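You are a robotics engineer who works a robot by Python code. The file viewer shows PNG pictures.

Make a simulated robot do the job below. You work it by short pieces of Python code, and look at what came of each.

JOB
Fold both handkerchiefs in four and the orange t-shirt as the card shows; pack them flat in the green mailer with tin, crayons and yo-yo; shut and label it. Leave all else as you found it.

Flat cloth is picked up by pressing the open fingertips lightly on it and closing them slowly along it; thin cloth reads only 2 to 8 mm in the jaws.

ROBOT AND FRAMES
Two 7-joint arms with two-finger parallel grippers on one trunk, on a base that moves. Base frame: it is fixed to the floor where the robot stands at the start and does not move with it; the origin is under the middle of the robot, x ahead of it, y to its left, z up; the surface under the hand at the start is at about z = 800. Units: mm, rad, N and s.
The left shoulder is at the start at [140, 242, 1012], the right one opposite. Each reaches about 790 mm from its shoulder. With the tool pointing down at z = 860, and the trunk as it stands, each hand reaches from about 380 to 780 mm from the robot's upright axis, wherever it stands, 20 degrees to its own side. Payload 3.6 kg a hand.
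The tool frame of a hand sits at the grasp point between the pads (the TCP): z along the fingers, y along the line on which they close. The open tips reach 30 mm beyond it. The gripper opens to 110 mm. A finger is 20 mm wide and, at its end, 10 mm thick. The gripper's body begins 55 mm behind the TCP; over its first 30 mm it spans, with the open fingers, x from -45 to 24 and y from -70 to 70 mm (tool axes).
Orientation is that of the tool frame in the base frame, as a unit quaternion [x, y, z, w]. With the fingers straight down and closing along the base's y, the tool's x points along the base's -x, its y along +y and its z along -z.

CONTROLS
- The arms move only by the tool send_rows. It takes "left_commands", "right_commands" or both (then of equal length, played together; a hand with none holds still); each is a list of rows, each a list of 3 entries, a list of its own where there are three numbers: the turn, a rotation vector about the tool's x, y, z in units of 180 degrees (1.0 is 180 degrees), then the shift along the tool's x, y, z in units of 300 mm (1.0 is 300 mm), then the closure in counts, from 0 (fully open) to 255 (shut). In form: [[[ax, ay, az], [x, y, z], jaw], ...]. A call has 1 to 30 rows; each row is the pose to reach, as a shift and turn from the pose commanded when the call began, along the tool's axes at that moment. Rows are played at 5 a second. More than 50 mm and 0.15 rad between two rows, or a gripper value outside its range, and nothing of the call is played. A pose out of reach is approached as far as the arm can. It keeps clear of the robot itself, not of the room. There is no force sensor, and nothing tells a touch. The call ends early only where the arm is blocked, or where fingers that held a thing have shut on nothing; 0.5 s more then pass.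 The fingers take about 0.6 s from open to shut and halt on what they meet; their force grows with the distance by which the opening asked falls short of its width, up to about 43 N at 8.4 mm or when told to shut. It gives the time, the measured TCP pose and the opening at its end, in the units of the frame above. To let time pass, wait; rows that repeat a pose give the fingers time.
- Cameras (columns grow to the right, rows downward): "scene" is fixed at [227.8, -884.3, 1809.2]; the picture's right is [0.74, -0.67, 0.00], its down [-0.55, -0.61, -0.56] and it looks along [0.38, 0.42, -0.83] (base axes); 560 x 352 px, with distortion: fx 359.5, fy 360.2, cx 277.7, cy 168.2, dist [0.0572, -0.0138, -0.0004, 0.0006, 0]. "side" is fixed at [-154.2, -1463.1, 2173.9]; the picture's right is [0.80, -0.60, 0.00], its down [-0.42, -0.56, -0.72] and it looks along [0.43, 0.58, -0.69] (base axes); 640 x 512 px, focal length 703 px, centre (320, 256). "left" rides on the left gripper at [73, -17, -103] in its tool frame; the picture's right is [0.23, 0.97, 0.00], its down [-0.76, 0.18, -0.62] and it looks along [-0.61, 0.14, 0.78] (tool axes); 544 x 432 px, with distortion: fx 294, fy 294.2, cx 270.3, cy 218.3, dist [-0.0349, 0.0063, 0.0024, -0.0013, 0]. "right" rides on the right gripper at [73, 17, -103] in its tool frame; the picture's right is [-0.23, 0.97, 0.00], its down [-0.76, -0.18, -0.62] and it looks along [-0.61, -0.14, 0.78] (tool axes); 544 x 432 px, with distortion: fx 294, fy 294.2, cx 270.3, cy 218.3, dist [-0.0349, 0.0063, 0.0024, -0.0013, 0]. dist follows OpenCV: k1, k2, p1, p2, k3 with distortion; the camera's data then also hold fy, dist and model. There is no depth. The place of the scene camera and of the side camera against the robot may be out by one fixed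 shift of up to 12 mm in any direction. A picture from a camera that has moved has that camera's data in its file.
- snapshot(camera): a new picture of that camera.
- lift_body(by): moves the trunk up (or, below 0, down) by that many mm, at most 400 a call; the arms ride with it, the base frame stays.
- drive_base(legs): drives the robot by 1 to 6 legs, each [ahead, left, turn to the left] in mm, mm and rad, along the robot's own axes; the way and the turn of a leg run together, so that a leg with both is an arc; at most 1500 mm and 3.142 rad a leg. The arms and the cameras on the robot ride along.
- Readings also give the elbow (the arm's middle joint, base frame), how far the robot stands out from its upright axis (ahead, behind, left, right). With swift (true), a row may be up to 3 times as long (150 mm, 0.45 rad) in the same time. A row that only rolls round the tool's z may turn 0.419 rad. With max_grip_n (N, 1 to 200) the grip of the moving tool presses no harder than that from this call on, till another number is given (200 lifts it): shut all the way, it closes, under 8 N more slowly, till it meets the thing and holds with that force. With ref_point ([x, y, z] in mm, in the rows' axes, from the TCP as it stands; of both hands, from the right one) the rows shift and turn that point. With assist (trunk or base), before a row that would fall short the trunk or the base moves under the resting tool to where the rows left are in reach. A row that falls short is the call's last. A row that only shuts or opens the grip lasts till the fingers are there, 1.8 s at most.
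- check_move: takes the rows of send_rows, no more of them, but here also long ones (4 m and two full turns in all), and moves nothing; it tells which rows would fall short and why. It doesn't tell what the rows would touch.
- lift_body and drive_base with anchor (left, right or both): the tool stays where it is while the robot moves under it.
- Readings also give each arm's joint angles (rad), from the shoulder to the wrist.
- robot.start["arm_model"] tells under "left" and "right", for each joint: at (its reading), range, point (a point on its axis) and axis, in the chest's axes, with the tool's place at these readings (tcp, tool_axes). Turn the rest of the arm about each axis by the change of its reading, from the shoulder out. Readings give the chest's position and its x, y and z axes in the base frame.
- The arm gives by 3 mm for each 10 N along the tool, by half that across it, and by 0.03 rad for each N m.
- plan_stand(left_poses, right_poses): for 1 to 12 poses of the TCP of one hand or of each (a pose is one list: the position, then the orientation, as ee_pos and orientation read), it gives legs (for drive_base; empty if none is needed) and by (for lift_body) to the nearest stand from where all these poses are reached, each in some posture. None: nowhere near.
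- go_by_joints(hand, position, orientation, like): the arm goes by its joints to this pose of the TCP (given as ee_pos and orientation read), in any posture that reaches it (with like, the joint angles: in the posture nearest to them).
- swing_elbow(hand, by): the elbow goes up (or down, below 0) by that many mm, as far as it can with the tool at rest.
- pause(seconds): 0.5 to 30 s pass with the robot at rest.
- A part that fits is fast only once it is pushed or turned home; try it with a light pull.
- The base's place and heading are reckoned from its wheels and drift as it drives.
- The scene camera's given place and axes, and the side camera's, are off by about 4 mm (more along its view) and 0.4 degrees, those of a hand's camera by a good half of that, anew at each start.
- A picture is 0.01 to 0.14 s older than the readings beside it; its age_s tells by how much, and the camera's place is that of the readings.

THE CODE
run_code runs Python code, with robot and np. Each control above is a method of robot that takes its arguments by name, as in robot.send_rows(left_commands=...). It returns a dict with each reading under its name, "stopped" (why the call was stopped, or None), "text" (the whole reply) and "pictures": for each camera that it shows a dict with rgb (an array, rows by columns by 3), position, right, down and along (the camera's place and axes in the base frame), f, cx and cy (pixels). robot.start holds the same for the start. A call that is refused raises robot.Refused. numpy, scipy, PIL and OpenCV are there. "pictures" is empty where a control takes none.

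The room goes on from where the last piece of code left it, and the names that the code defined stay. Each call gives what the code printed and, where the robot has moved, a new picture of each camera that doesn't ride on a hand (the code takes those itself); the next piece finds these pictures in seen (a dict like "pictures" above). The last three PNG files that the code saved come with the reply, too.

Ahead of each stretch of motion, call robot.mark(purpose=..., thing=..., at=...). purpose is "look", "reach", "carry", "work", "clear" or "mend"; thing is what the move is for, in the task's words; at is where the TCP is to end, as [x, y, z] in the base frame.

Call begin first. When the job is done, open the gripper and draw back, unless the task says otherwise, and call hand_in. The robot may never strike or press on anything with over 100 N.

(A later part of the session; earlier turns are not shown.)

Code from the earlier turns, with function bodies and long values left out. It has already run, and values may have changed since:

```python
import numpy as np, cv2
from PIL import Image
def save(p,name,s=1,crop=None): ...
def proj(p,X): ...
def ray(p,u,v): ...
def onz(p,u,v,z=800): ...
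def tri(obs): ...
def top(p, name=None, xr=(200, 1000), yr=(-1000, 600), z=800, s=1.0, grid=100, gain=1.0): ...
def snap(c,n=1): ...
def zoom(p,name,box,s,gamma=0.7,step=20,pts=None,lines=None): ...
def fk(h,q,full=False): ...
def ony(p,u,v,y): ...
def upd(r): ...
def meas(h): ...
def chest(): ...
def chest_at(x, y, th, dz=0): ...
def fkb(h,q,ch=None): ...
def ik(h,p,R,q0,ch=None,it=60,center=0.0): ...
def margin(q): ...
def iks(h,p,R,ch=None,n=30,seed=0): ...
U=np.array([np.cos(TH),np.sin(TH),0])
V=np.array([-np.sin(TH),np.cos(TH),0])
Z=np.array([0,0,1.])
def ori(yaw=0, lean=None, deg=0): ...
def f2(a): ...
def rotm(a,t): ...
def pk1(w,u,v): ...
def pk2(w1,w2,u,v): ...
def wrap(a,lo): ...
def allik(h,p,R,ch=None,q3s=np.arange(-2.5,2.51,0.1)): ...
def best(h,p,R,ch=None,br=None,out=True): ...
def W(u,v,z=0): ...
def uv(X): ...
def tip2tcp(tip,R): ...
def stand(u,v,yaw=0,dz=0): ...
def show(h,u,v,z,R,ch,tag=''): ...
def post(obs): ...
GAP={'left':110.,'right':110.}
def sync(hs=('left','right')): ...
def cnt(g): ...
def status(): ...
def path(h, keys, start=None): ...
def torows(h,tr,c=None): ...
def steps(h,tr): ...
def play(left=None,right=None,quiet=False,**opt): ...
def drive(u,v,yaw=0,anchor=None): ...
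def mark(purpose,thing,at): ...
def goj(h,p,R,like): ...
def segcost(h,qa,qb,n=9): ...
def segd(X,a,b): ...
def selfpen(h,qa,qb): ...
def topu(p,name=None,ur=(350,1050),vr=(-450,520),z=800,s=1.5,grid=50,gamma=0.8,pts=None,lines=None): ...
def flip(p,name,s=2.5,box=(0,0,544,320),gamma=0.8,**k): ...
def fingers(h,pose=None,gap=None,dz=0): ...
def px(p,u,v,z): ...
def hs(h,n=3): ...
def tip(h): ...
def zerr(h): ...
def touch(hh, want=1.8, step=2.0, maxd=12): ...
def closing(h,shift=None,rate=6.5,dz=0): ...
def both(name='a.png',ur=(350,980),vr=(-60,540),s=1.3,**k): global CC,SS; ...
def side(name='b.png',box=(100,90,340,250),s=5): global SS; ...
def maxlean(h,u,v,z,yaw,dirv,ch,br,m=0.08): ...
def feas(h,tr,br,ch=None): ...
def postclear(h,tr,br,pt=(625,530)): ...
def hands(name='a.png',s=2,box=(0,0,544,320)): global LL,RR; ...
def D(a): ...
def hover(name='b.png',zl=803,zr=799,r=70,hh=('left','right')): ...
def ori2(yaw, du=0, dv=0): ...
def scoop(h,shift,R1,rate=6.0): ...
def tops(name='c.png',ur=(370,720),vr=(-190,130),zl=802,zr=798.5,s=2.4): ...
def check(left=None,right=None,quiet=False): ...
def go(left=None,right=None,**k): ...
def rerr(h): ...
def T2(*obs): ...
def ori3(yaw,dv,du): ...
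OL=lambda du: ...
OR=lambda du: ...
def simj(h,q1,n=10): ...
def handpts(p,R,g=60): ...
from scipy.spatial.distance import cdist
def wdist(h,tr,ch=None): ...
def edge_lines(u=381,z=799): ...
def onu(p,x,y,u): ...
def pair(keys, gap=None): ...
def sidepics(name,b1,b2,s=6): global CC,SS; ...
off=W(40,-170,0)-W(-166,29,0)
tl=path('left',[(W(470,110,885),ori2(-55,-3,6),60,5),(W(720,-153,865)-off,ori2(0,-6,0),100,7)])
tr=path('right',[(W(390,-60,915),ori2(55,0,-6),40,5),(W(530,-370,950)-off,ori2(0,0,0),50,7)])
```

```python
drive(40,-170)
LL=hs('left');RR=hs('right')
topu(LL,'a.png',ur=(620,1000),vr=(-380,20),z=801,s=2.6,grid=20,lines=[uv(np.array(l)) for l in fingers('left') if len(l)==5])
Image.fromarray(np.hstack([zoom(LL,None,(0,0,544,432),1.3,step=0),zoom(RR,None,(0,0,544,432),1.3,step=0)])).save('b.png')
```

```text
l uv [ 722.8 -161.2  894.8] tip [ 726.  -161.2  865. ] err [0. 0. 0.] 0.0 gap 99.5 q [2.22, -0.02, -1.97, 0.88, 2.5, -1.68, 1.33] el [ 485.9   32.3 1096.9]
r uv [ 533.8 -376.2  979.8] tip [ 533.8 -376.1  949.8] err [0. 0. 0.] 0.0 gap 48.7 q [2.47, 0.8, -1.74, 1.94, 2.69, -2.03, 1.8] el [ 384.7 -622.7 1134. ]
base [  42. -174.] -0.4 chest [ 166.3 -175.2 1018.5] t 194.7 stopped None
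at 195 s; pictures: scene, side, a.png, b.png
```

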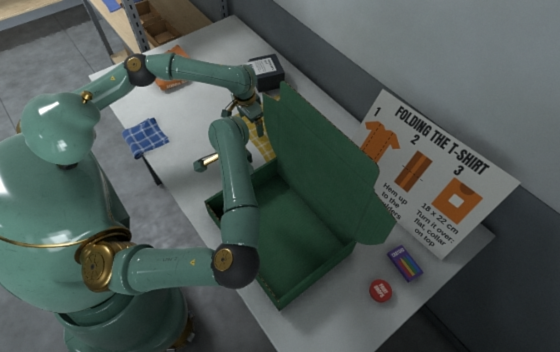

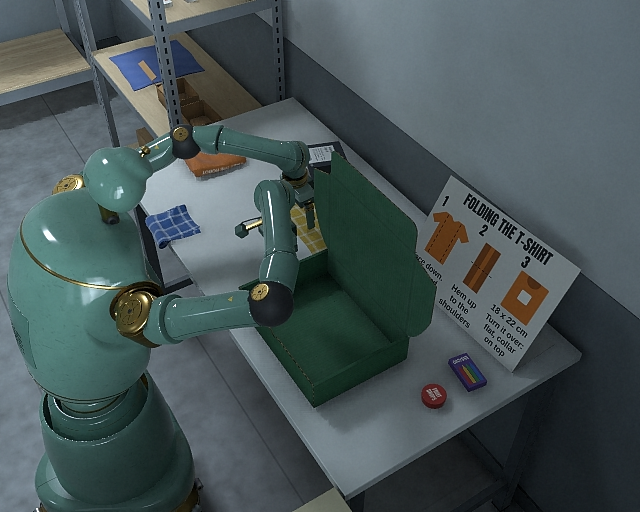

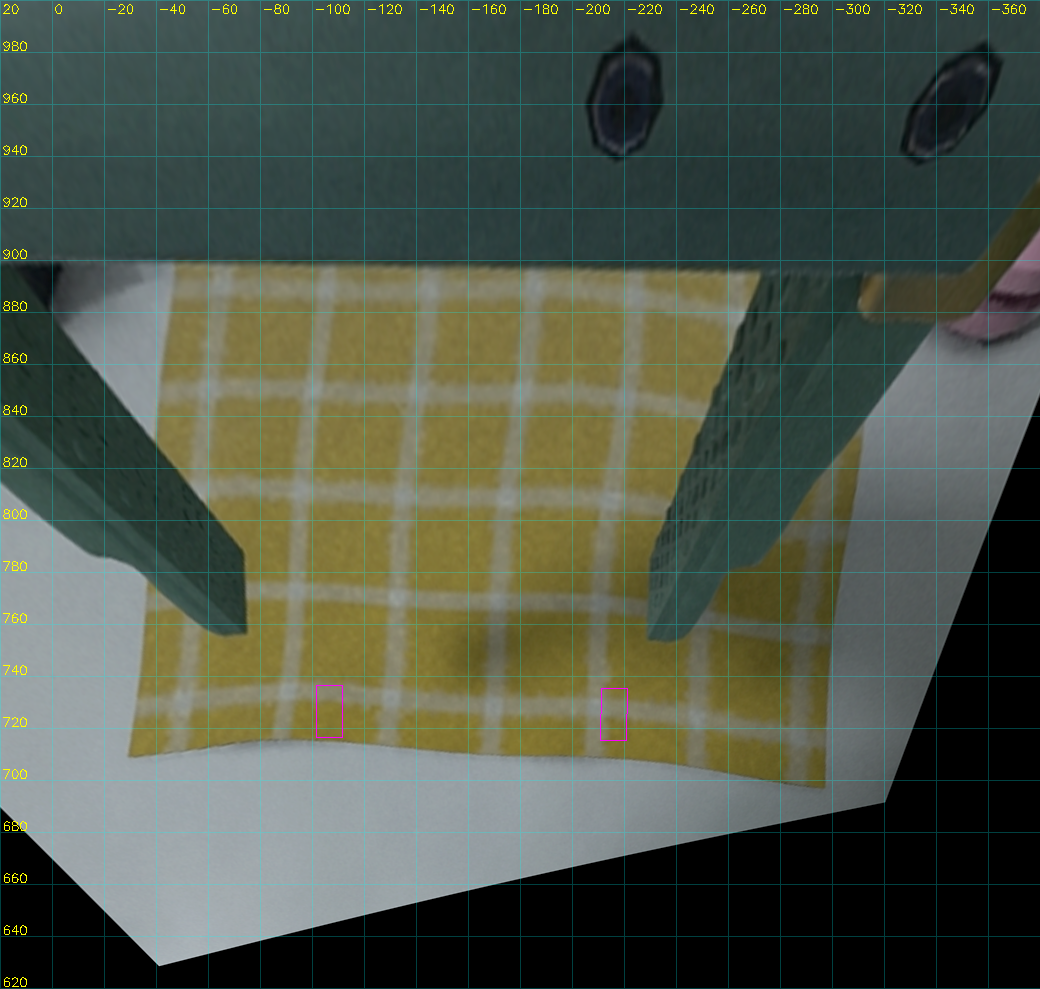

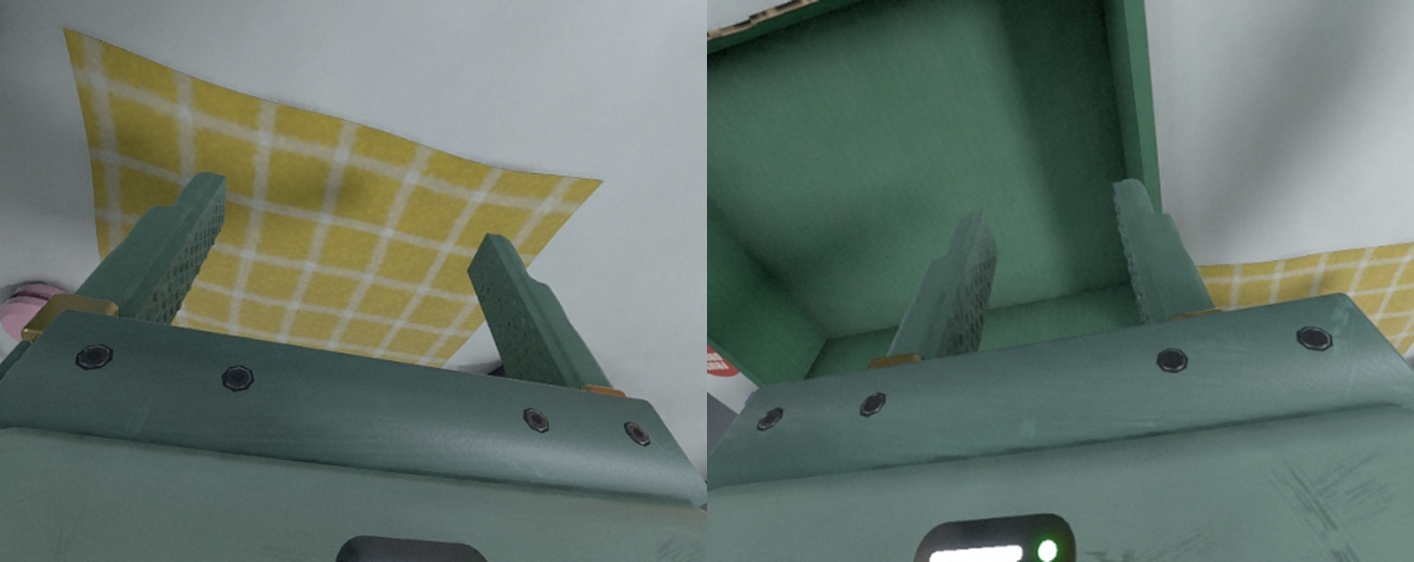

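```python
print('wall outer top',uv(onz(RR,(1145-707)/1.3,2,882)),uv(onz(RR,(1161-707)/1.3,205/1.3,882)),'inner',uv(onz(RR,(1117-707)/1.3,2,882)),uv(onz(RR,(1142-707)/1.3,180/1.3,882)))
mark('reach','yellow handkerchief',tip2tcp(W(728,-160,803),ori2(-3,-6,0)))
go(left=path('left',[(W(728,-160,830),ori2(-3,-6,0),None,2),(W(728,-160,805),None,None,3)]),quiet=True)
print(zerr('left'))
touch(['left'],want=2.0,step=2.0,maxd=12); status()
LL=hs('left'); flip(LL,'a.png',2)
```

```text
wall outer top [ 476.6 -321.5  882. ] [ 575.3 -322.2  882. ] inner [ 473.9 -333.3  882. ] [ 557.4 -331.4  882. ]
-0.4
{'left': (803.0, 0.6)}
{'left': (801.0, 0.5)}
{'left': (799.0, 2.2)}
l uv [ 724.4 -159.4  831. ] tip [ 727.6 -159.6  801.2] err [-0.4  0.6  2.2] 0.008 gap 99.8 q [2.11, 0.0, -1.98, 0.92, 2.36, -1.56, 1.27] el [ 494.8   37.3 1062.1]
r uv [ 533.5 -375.8  980. ] tip [ 533.5 -375.7  950. ] err [-0.3  0.4  0.2] 0.0 gap 48.7 q [2.47, 0.8, -1.74, 1.94, 2.69, -2.03, 1.8] el [ 384.7 -622.7 1134. ]
base [  41.9 -173.9] -0.4 chest [ 166.1 -174.8 1018.6] t 197.5 stopped None
at 198 s; pictures: scene, side, a.png
```

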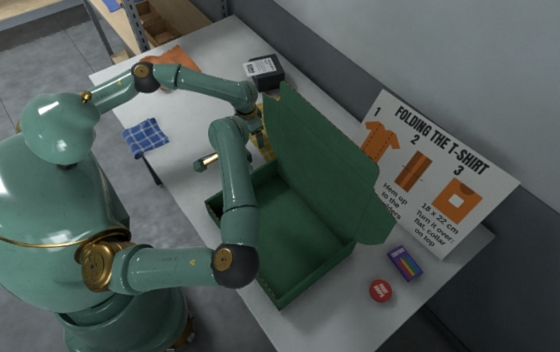

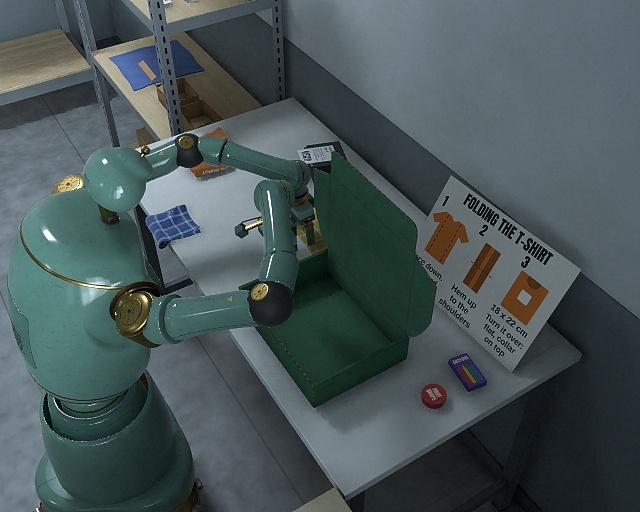

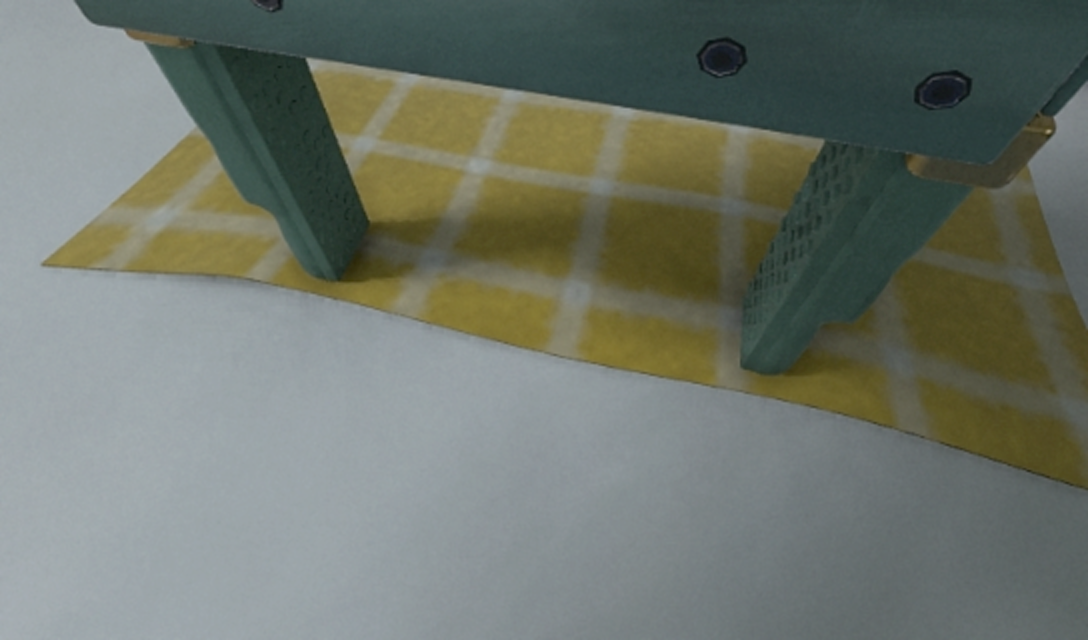

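```python
mark('work','yellow handkerchief',tip2tcp(W(420,-150,799),ori2(1,0,0)))
tl=path('left',[(W(715,-159,799),None,None,2),(W(580,-152,799),ori2(0,-3,0),None,7),(W(432,-150,799),ori2(1,0,0),None,7),(W(422,-150,799),None,None,2)])
go(left=tl)
LL=hs('left'); RR=hs('right'); flip(LL,'b.png',2)
both('a.png',ur=(360,760),vr=(-340,20),s=1.9,grid=20)
```

```text
l uv [ 421.9 -149.9  830.5] tip [ 422.1 -150.   800.5] err [-0.1  0.1  1.5] 0.007 gap 99.8 q [2.51, 0.17, -2.04, 2.23, 2.2, -1.13, 2.15] el [ 451.7   92.8 1177.1]
r uv [ 533.4 -375.8  980. ] tip [ 533.4 -375.7  950. ] err [-0.4  0.4  0.2] 0.0 gap 48.7 q [2.47, 0.8, -1.74, 1.94, 2.7, -2.03, 1.8] el [ 384.7 -622.7 1134. ]
base [  41.9 -173.9] -0.4 chest [ 166.2 -174.8 1018.1] t 201.4 stopped None
at 201 s; pictures: scene, side, b.png, a.png
```

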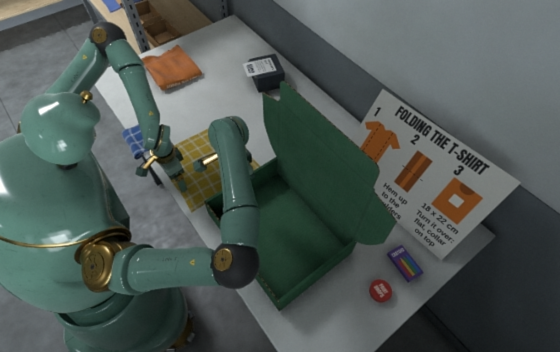

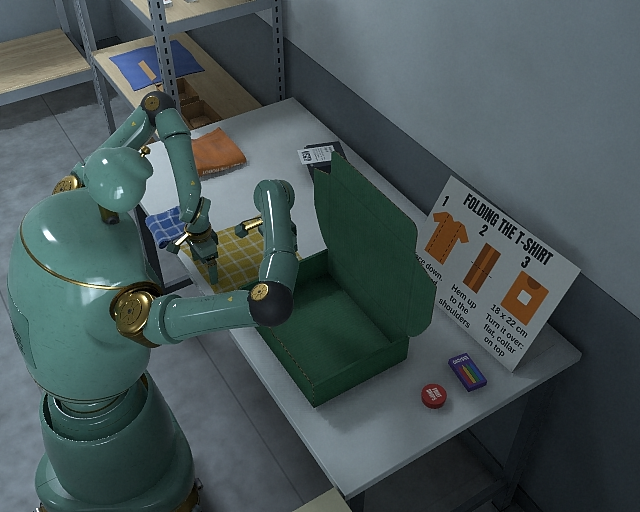

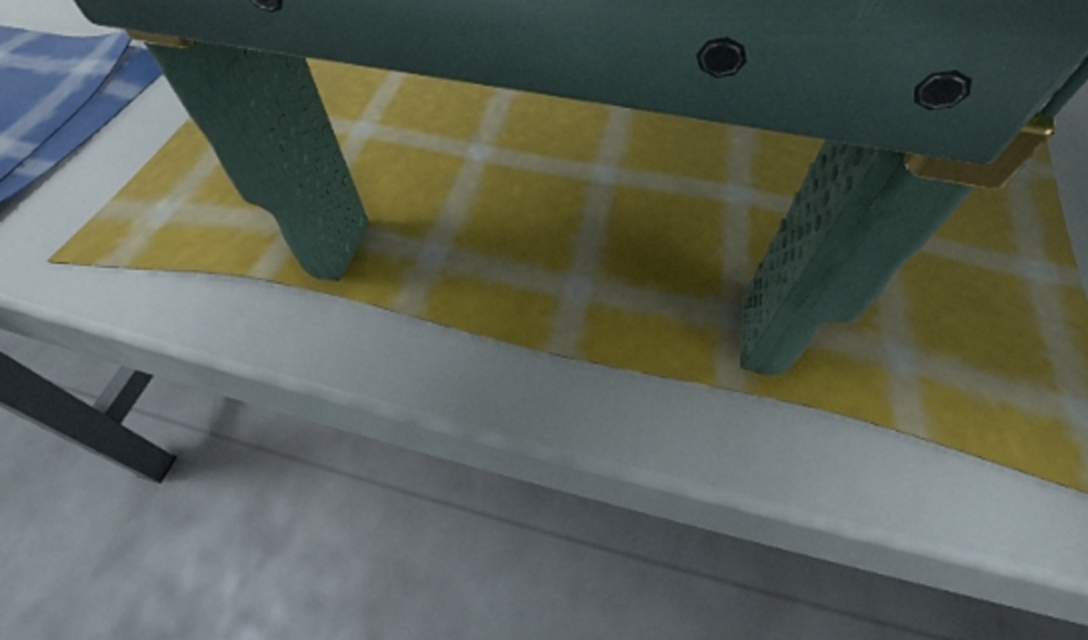

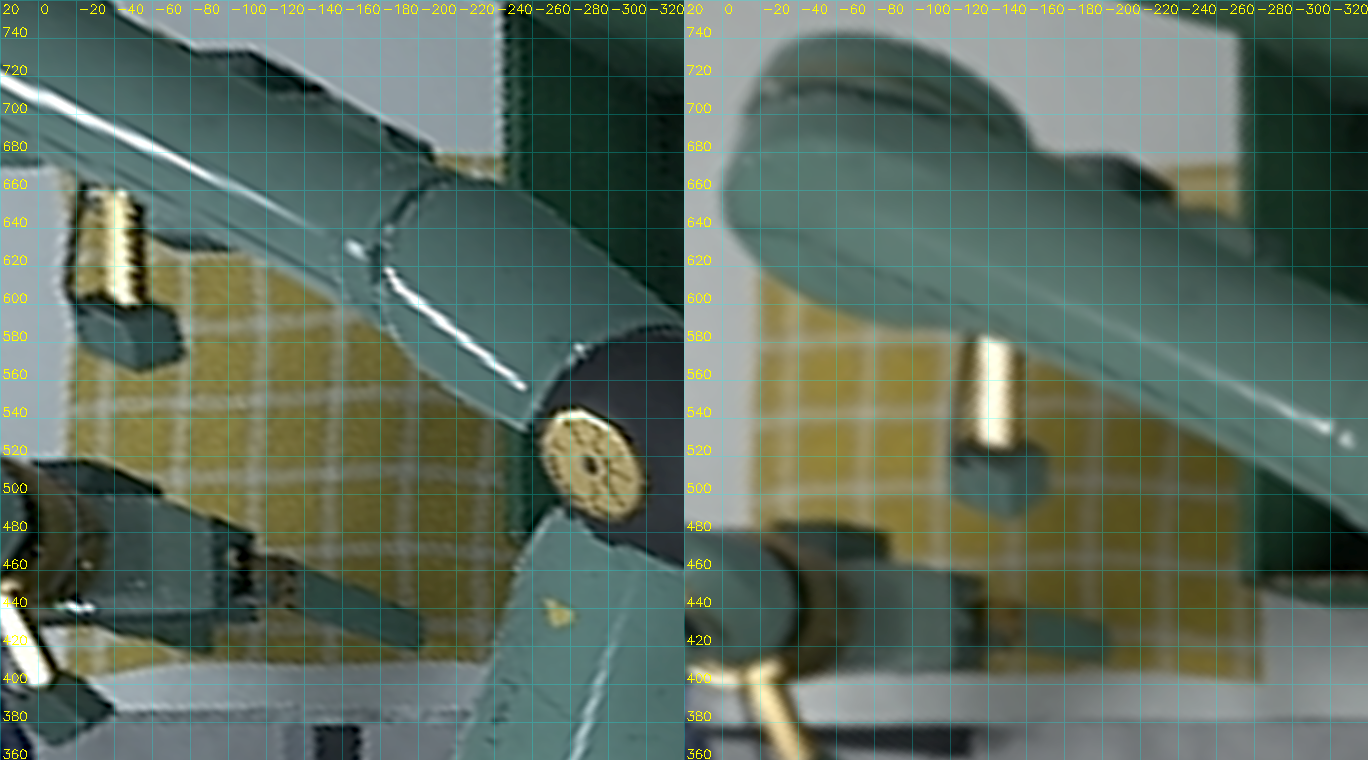

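```python
mark('reach','yellow handkerchief',tip2tcp(W(630,-152,825),ori2(1,0,0)))
tl=path('left',[(W(424,-150,816),None,100,2),(W(438,-154,822),None,50,4),(W(438,-154,815),None,50,3)])
tr=path('right',[(W(610,-220,925),ori2(1,0,0),None,4),(W(630,-152,870),None,None,3),(W(630,-152,825),None,None,2)])
print([int(cdist(handpts(a[0],a[1].as_matrix(),a[2]),handpts(b[0],b[1].as_matrix(),b[2])).min()) for a,b in zip(tl,tr)])
go(left=tl,right=tr)
LL=hs('left');RR=hs('right')
ims=[topu(p,None,ur=(t-60,t+70),vr=(-310,0),z=z,s=3.6,grid=10,lines=[uv(np.array(l)) for l in fingers(h) if len(l)==5]) for h,p,t,z in (('right',RR,630,798),('left',LL,438,801.5))]
Image.fromarray(np.vstack(ims)).save('a.png')
```

```text
[83, 53, 33, 38, 44, 50, 53, 52, 54]
Traceback (most recent call last):
  File "code107", line 5, in <module>
    go(left=tl,right=tr)
    ~~^^^^^^^^^^^^^^^^^^
  File "code66", line 13, in go
    if not check(left,right): raise SystemExit('not played')
           ~~~~~^^^^^^^^^^^^
  File "code66", line 7, in check
    a,b=steps(h,tr); assert a<49.9 and b<0.1495,(h,a,b)
                            ^^^^^^^^^^^^^^^^^^^
AssertionError: ('right', np.float64(52.571921144921774), 0.005151990742477308)
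at 201 s; pictures: none, as the robot has not moved
```

```python
tl=path('left',[(W(424,-150,816),None,100,2),(W(438,-154,822),None,50,5),(W(438,-154,815),None,50,3)])
tr=path('right',[(W(625,-240,935),ori2(1,0,0),None,5),(W(630,-154,875),None,None,3),(W(630,-152,825),None,None,2)])
def clear(tl,tr): return [int(cdist(handpts(a[0],a[1].as_matrix(),a[2]),handpts(b[0],b[1].as_matrix(),b[2])).min()) for a,b in zip(tl,tr)]
print(clear(tl,tr))
go(left=tl,right=tr)
LL=hs('left');RR=hs('right')
ims=[topu(p,None,ur=(t-60,t+70),vr=(-310,0),z=z,s=3.6,grid=10,lines=[uv(np.array(l)) for l in fingers(h) if len(l)==5]) for h,p,t,z in (('right',RR,630,798),('left',LL,438,801.5))]
Image.fromarray(np.vstack(ims)).save('a.png')
```

```text
[98, 87, 68, 56, 51, 50, 52, 52, 52, 54]
l uv [ 437.6 -153.3  845.2] tip [ 437.6 -153.5  815.2] err [-0.4  0.7  0.2] 0.004 gap 49.6 q [2.52, 0.19, -2.02, 2.16, 2.28, -1.18, 2.07] el [ 449.9   98.6 1179. ]
r uv [ 630.3 -151.3  855.1] tip [ 630.2 -151.3  825.1] err [0.3 0.7 0.1] 0.002 gap 48.7 q [2.11, 0.04, -1.76, 1.25, 2.37, -1.77, 1.7] el [ 491.1 -403.8 1068.1]
base [  41.9 -173.9] -0.4 chest [ 166.3 -174.7 1018.1] t 203.9 stopped None
at 204 s; pictures: scene, side, a.png
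```

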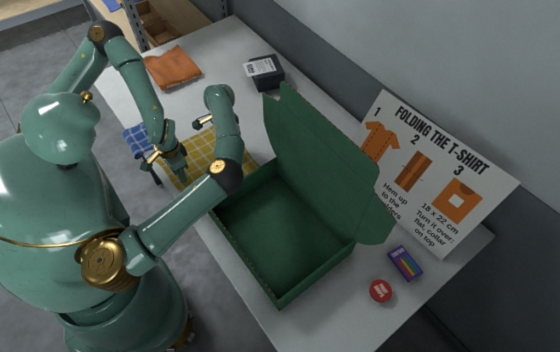

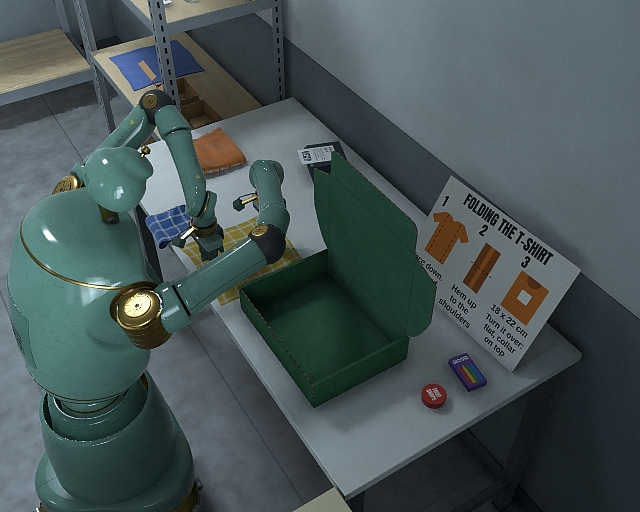

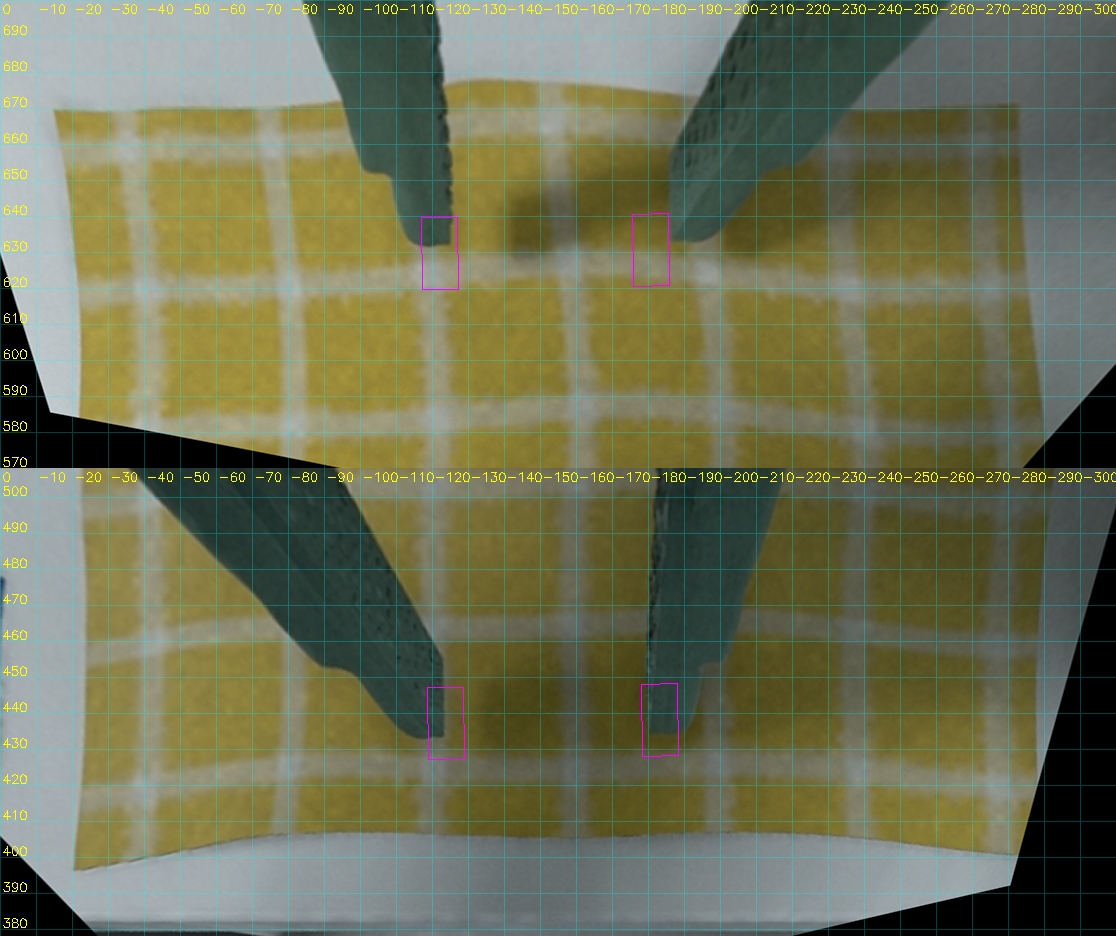

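```python
mark('work','yellow handkerchief',tip2tcp(W(634,-153.5,798),ori2(1,0,0)))
go(left=path('left',[(W(439,-156,806),None,None,2),(W(439,-156,799.5),None,None,2)]),right=path('right',[(W(634,-154,808),None,None,2),(W(634,-154,799),None,None,2)]),quiet=True)
print(zerr('left'),zerr('right'))
touch(['left','right'],want=1.8); status()
```

```text
0.7 -0.2
{'left': (798.4, 1.8), 'right': (797.0, 0.3)}
{'left': (798.4, 1.8), 'right': (795.0, 2.1)}
l uv [ 439.  -155.6  830.2] tip [ 439.  -155.7  800.2] err [0.  0.4 1.8] 0.004 gap 49.6 q [2.49, 0.17, -2.05, 2.15, 2.23, -1.16, 2.09] el [ 455.7   92.1 1170.1]
r uv [ 634.5 -153.3  827.1] tip [ 634.4 -153.2  797.1] err [0.5 0.7 2.1] 0.003 gap 48.7 q [2.05, 0.04, -1.77, 1.24, 2.3, -1.73, 1.67] el [ 493.4 -404.8 1050. ]
base [  41.9 -173.9] -0.4 chest [ 166.  -174.7 1018.2] t 205.9 stopped None
at 206 s; pictures: scene, side
```

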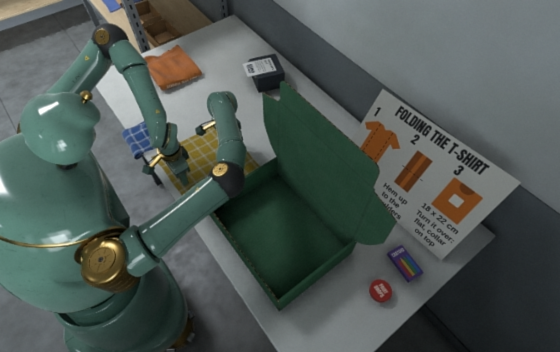

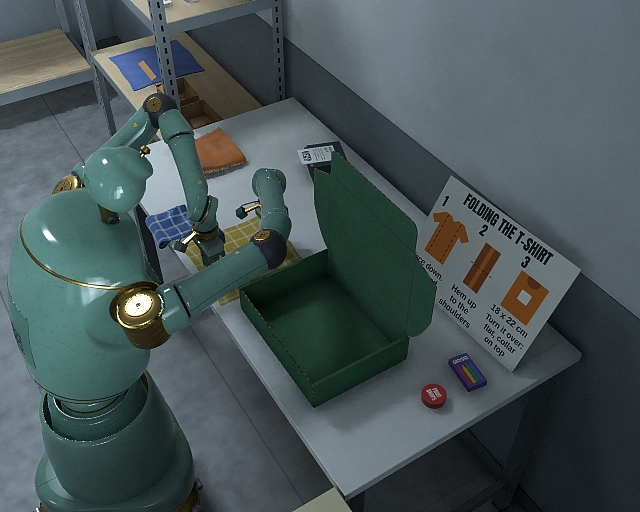

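```python
play(left=closing('left'),right=closing('right'))
hands('b.png',s=1.8,box=(60,0,484,280))
```

```text
l uv [ 438.7 -155.5  830.1] tip [ 438.7 -155.6  800.1] err [-0.3  0.5  1.7] 0.006 gap 1.9 q [2.49, 0.17, -2.05, 2.16, 2.22, -1.16, 2.08] el [ 455.7   93.2 1170.1]
r uv [ 633.7 -153.5  827. ] tip [ 633.6 -153.4  797. ] err [-0.3  0.5  2. ] 0.004 gap 1.9 q [2.05, 0.04, -1.77, 1.24, 2.3, -1.73, 1.67] el [ 493.1 -404.6 1049.1]
base [  41.9 -173.9] -0.4 chest [ 165.9 -174.9 1018.2] t 209.5 stopped None
at 210 s; pictures: scene, side, b.png
```

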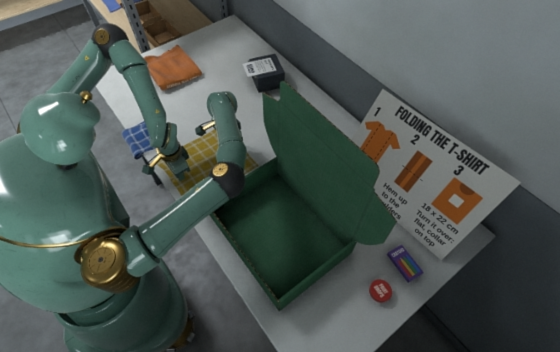

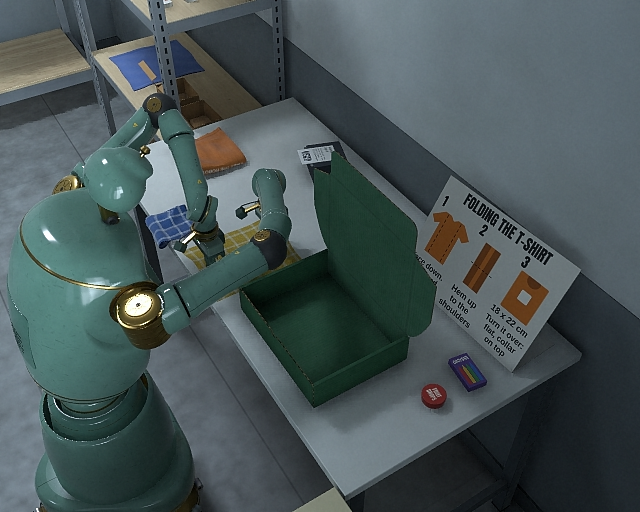

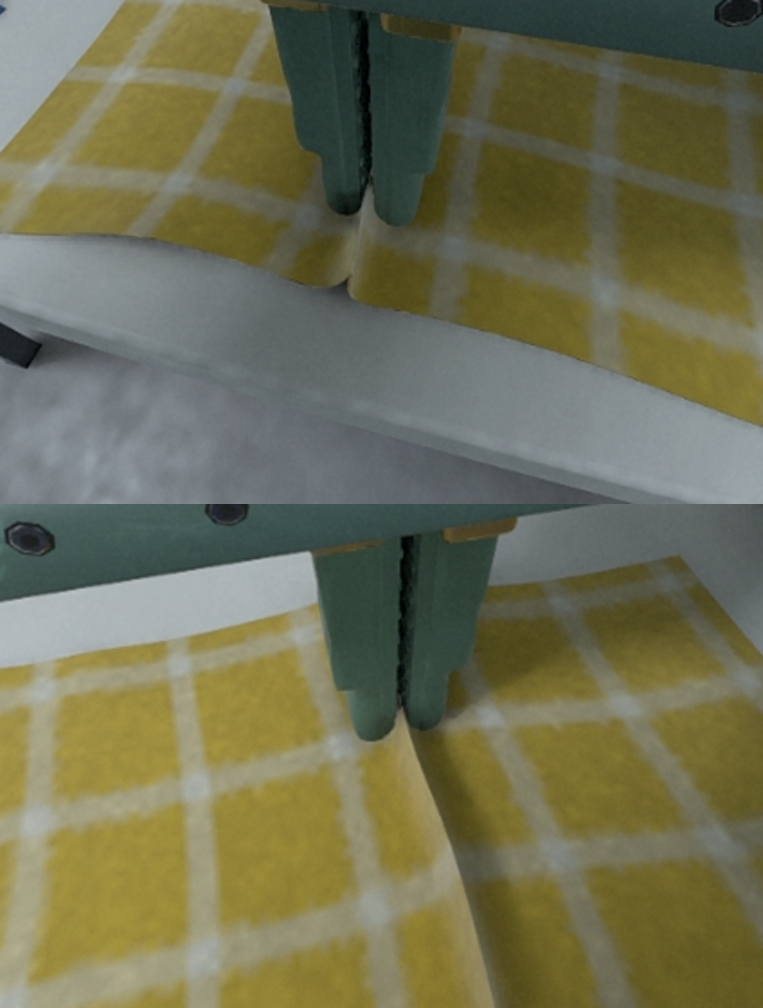

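```python
def duo(keys,ul=393,ur=587.5,dzr=-3.0,dvr=2.0):
    # keys: (v,z,lean_v,rows[,gap])
    return {h:path(h,[(W(u,k[0]+dv,k[1]+dz),ori2(1,0,k[2]),(k[4] if len(k)>4 else None),k[3]) for k in keys]) for h,u,dz,dv in (('left',ul,0,0),('right',ur,dzr,dvr))}
mark('work','yellow handkerchief',tip2tcp(W(393,-45,940),ori2(1,0,0)))
tl=path('left',[(W(438,-155,850),None,None,3),(W(425,-140,920),None,None,4),(W(393,-45,938),ori2(1,0,-4),None,6)])
tr=path('right',[(W(632.5,-153,847),None,None,3),(W(619.5,-138,917),None,None,4),(W(587.5,-43,935),ori2(1,0,-4),None,6)])
go(left=tl,right=tr)
hands('b.png',s=1.5,box=(0,0,544,320))
sidepics('a.png',(110,100,260,230),(140,180,290,310),s=4.6)
```

```text
l uv [392.4 -47.2 967.8] tip [392.5 -45.2 937.9] err [-0.6 -0.1 -0.1] 0.005 gap 1.9 q [2.67, 0.64, -1.71, 2.37, 2.77, -1.75, 2.19] el [ 385.6  227.6 1193. ]
r uv [587.8 -44.8 964.8] tip [587.8 -42.7 934.9] err [ 0.3  0.3 -0.1] 0.003 gap 1.9 q [2.27, -0.24, -1.6, 0.96, 2.59, -1.96, 1.84] el [ 460.2 -316.  1115.1]
base [  41.9 -174. ] -0.4 chest [ 166.6 -174.9 1018.4] t 212.7 stopped None
at 215 s; pictures: scene, side, b.png, a.png
```

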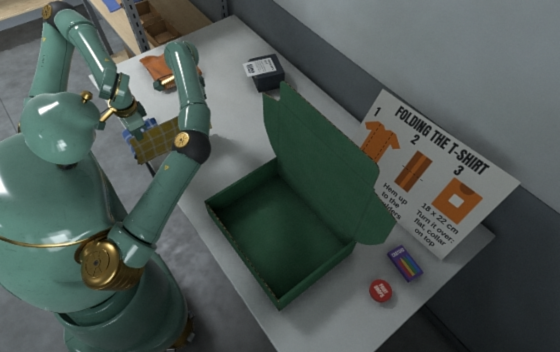

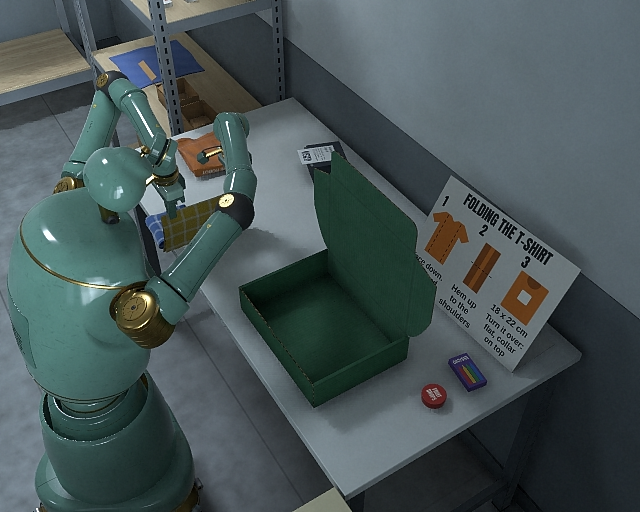

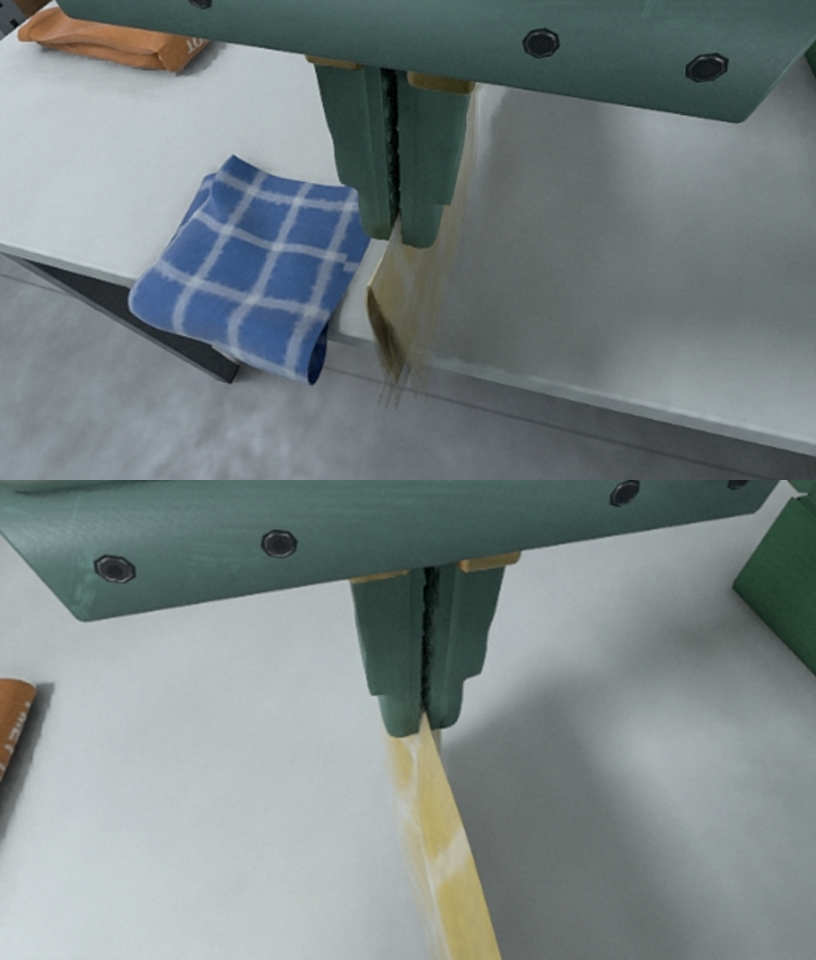

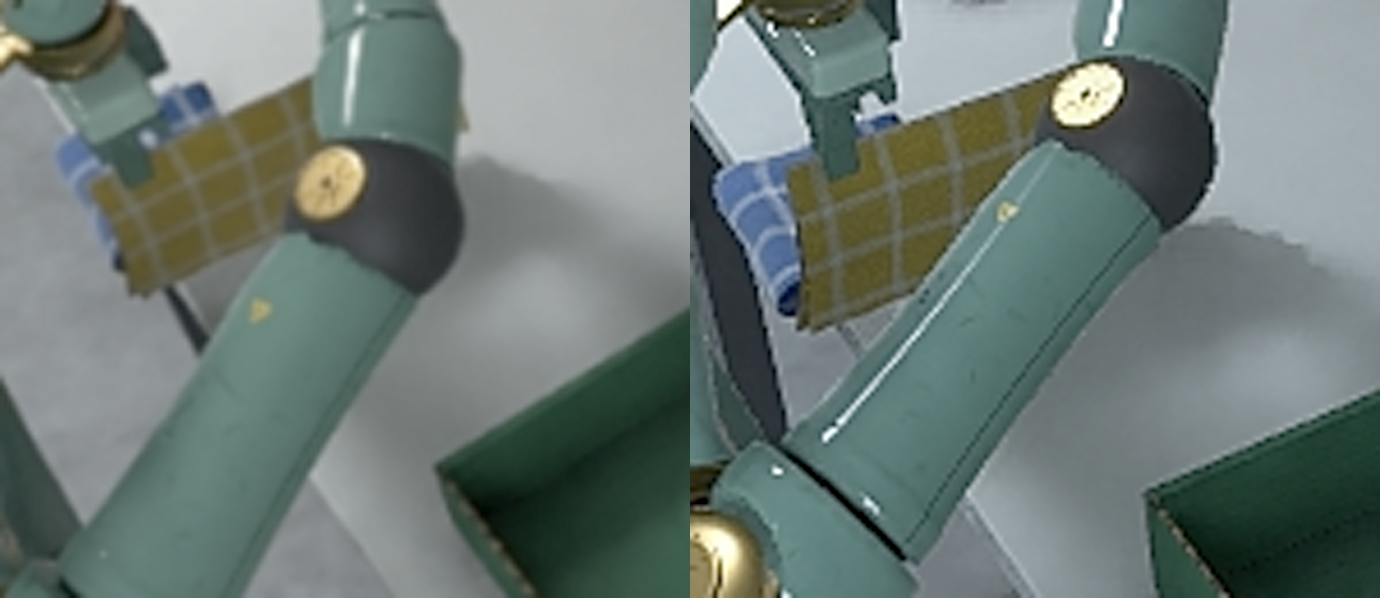

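```python
mark('work','yellow handkerchief',tip2tcp(W(393,-188,810),ori2(1,0,-18)))
T=duo([(-58,922,-6,2),(-85,903,-8,3),(-125,875,-12,3),(-165,838,-16,4),(-188,812,-18,3)])
go(**T)
hands('b.png',s=1.5,box=(0,0,544,320))
tops('c.png',ur=(320,660),vr=(-240,-10),zl=802,zr=799,s=2.6)
```

```text
l uv [ 392.7 -197.1  839.8] tip [ 392.7 -188.   811.2] err [-0.3  0.1 -0.7] 0.005 gap 1.9 q [2.43, -0.14, -1.89, 1.96, 2.54, -1.6, 2.38] el [ 455.3   -6.3 1156. ]
r uv [ 587.8 -195.3  837.5] tip [ 587.7 -186.1  808.9] err [ 0.3 -0.  -0. ] 0.003 gap 1.9 q [1.92, 0.43, -1.57, 1.72, 2.12, -1.52, 1.7] el [ 477.2 -521.4 1017.2]
base [  41.9 -173.9] -0.4 chest [ 166.  -174.6 1019.3] t 218.5 stopped None
at 219 s; pictures: scene, side, b.png, c.png
```

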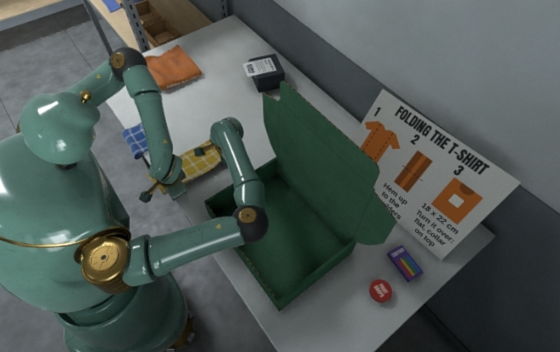

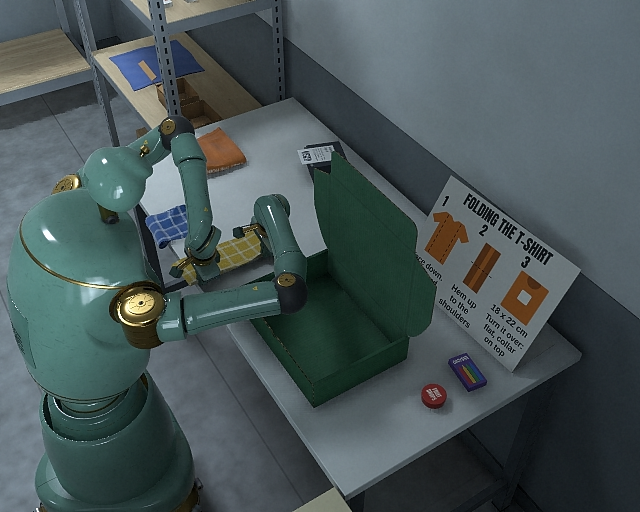

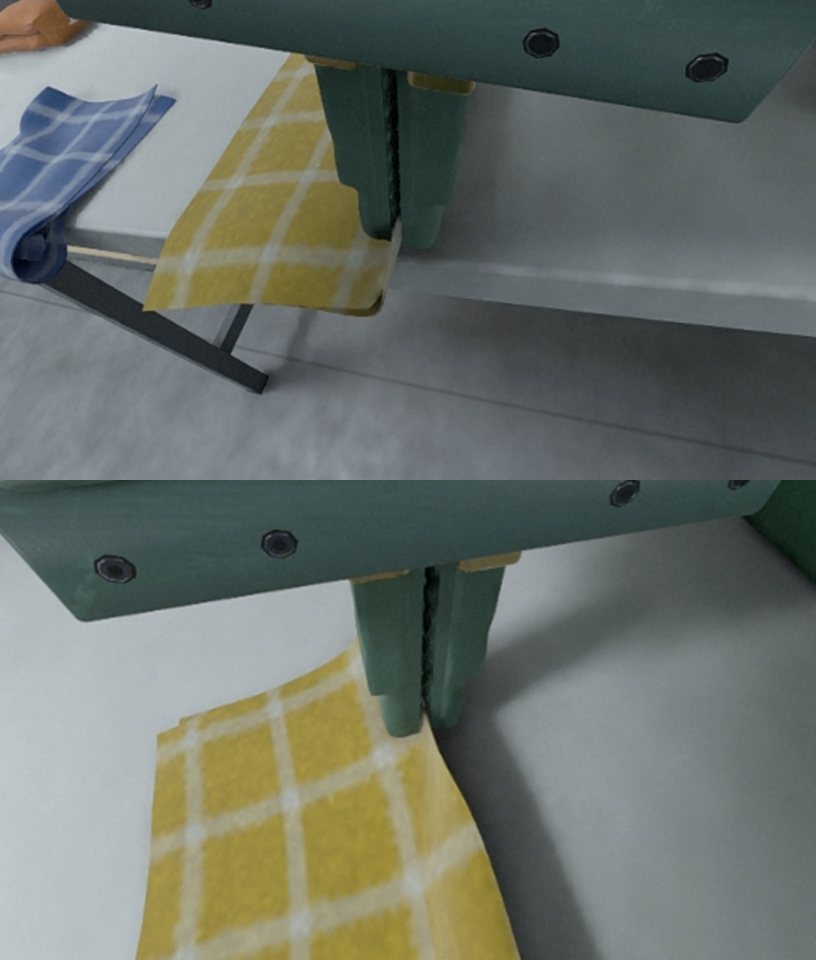

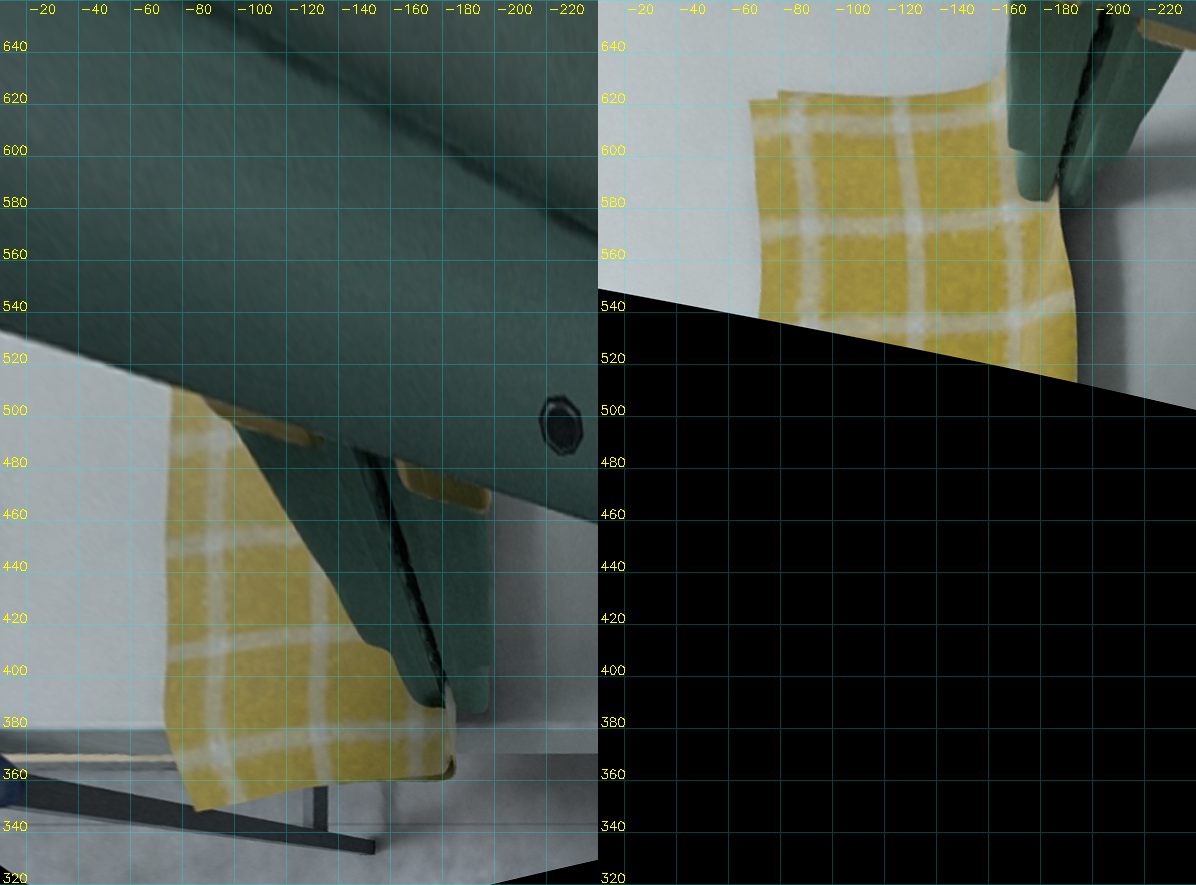

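```python
GAP['left']=GAP['right']=13
mark('clear','yellow handkerchief',tip2tcp(W(530,-85,885),OL(0)))
T=duo([(-189,812,-18,1,16),(-198,813,-18,3,28),(-208,826,-16,2,28),(-205,865,-10,2,28)])
tl=T['left']+path('left',[(W(440,-110,885),ori3(-40,4,0),24,6),(W(530,-86,880),ori3(-90,8,-5),24,7)],start=T['left'][-1])
tr=T['right']+path('right',[(W(600,-215,895),ori3(45,-8,0),24,6),(W(530,-190,880),ori3(90,-8,-5),24,7)],start=T['right'][-1])
print(clear(tl,tr))
print(check(tl,tr))
```

```text
[54, 54, 54, 54, 54, 54, 54, 54, 53, 57, 66, 80, 87, 85, 77, 59, 46, 34, 29, 30, 38]
True
at 219 s; pictures: scene, side
```

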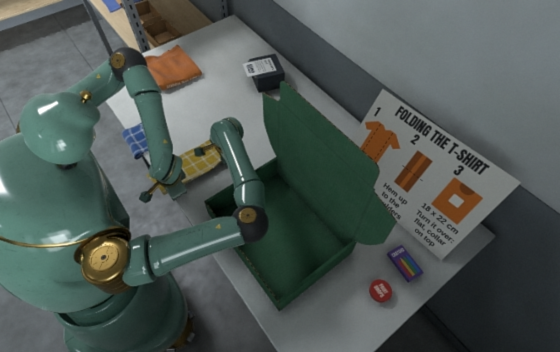

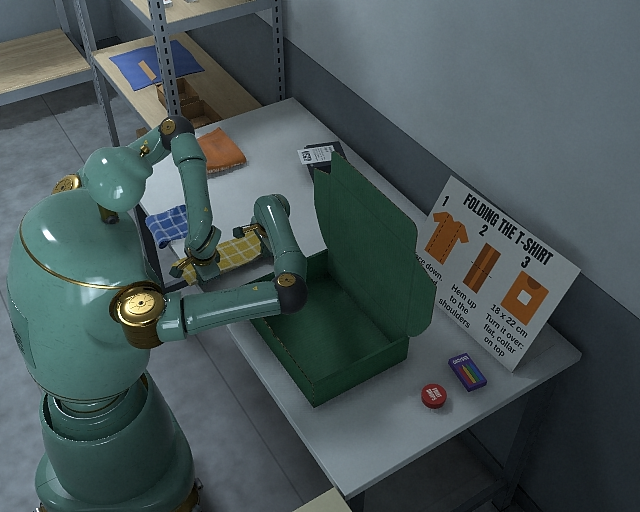

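```python
tl=T['left']+path('left',[(W(440,-125,885),ori3(-40,4,0),24,6),(W(530,-115,880),ori3(-90,8,-5),24,7)],start=T['left'][-1])
tr=T['right']+path('right',[(W(600,-235,900),ori3(45,-8,0),24,6),(W(530,-235,880),ori3(90,-8,-5),24,7)],start=T['right'][-1])
print(min(clear(tl,tr)))
go(left=tl,right=tr)
hands('b.png',s=1.5,box=(0,0,544,320))
tops('c.png',ur=(320,660),vr=(-240,-10),zl=802,zr=799,s=2.6)
```

```text
35
l uv [ 527.5 -110.1  908.9] tip [ 530.  -114.4  879.3] err [ 0.1  0.7 -0.7] 0.005 gap 24.8 q [1.96, 0.52, -1.33, 2.03, 2.31, -2.01, 0.61] el [ 471.8  195.9 1031. ]
r uv [ 526.9 -238.8  909.4] tip [ 529.6 -234.6  879.8] err [-0.5  0.4 -0.2] 0.006 gap 24.8 q [1.93, 0.5, -1.3, 2.02, 2.31, -2.05, 0.63] el [ 469.1 -543.2 1024. ]
base [  41.9 -173.9] -0.4 chest [ 166.6 -175.  1018.2] t 223.2 stopped None
at 223 s; pictures: scene, side, b.png, c.png
```

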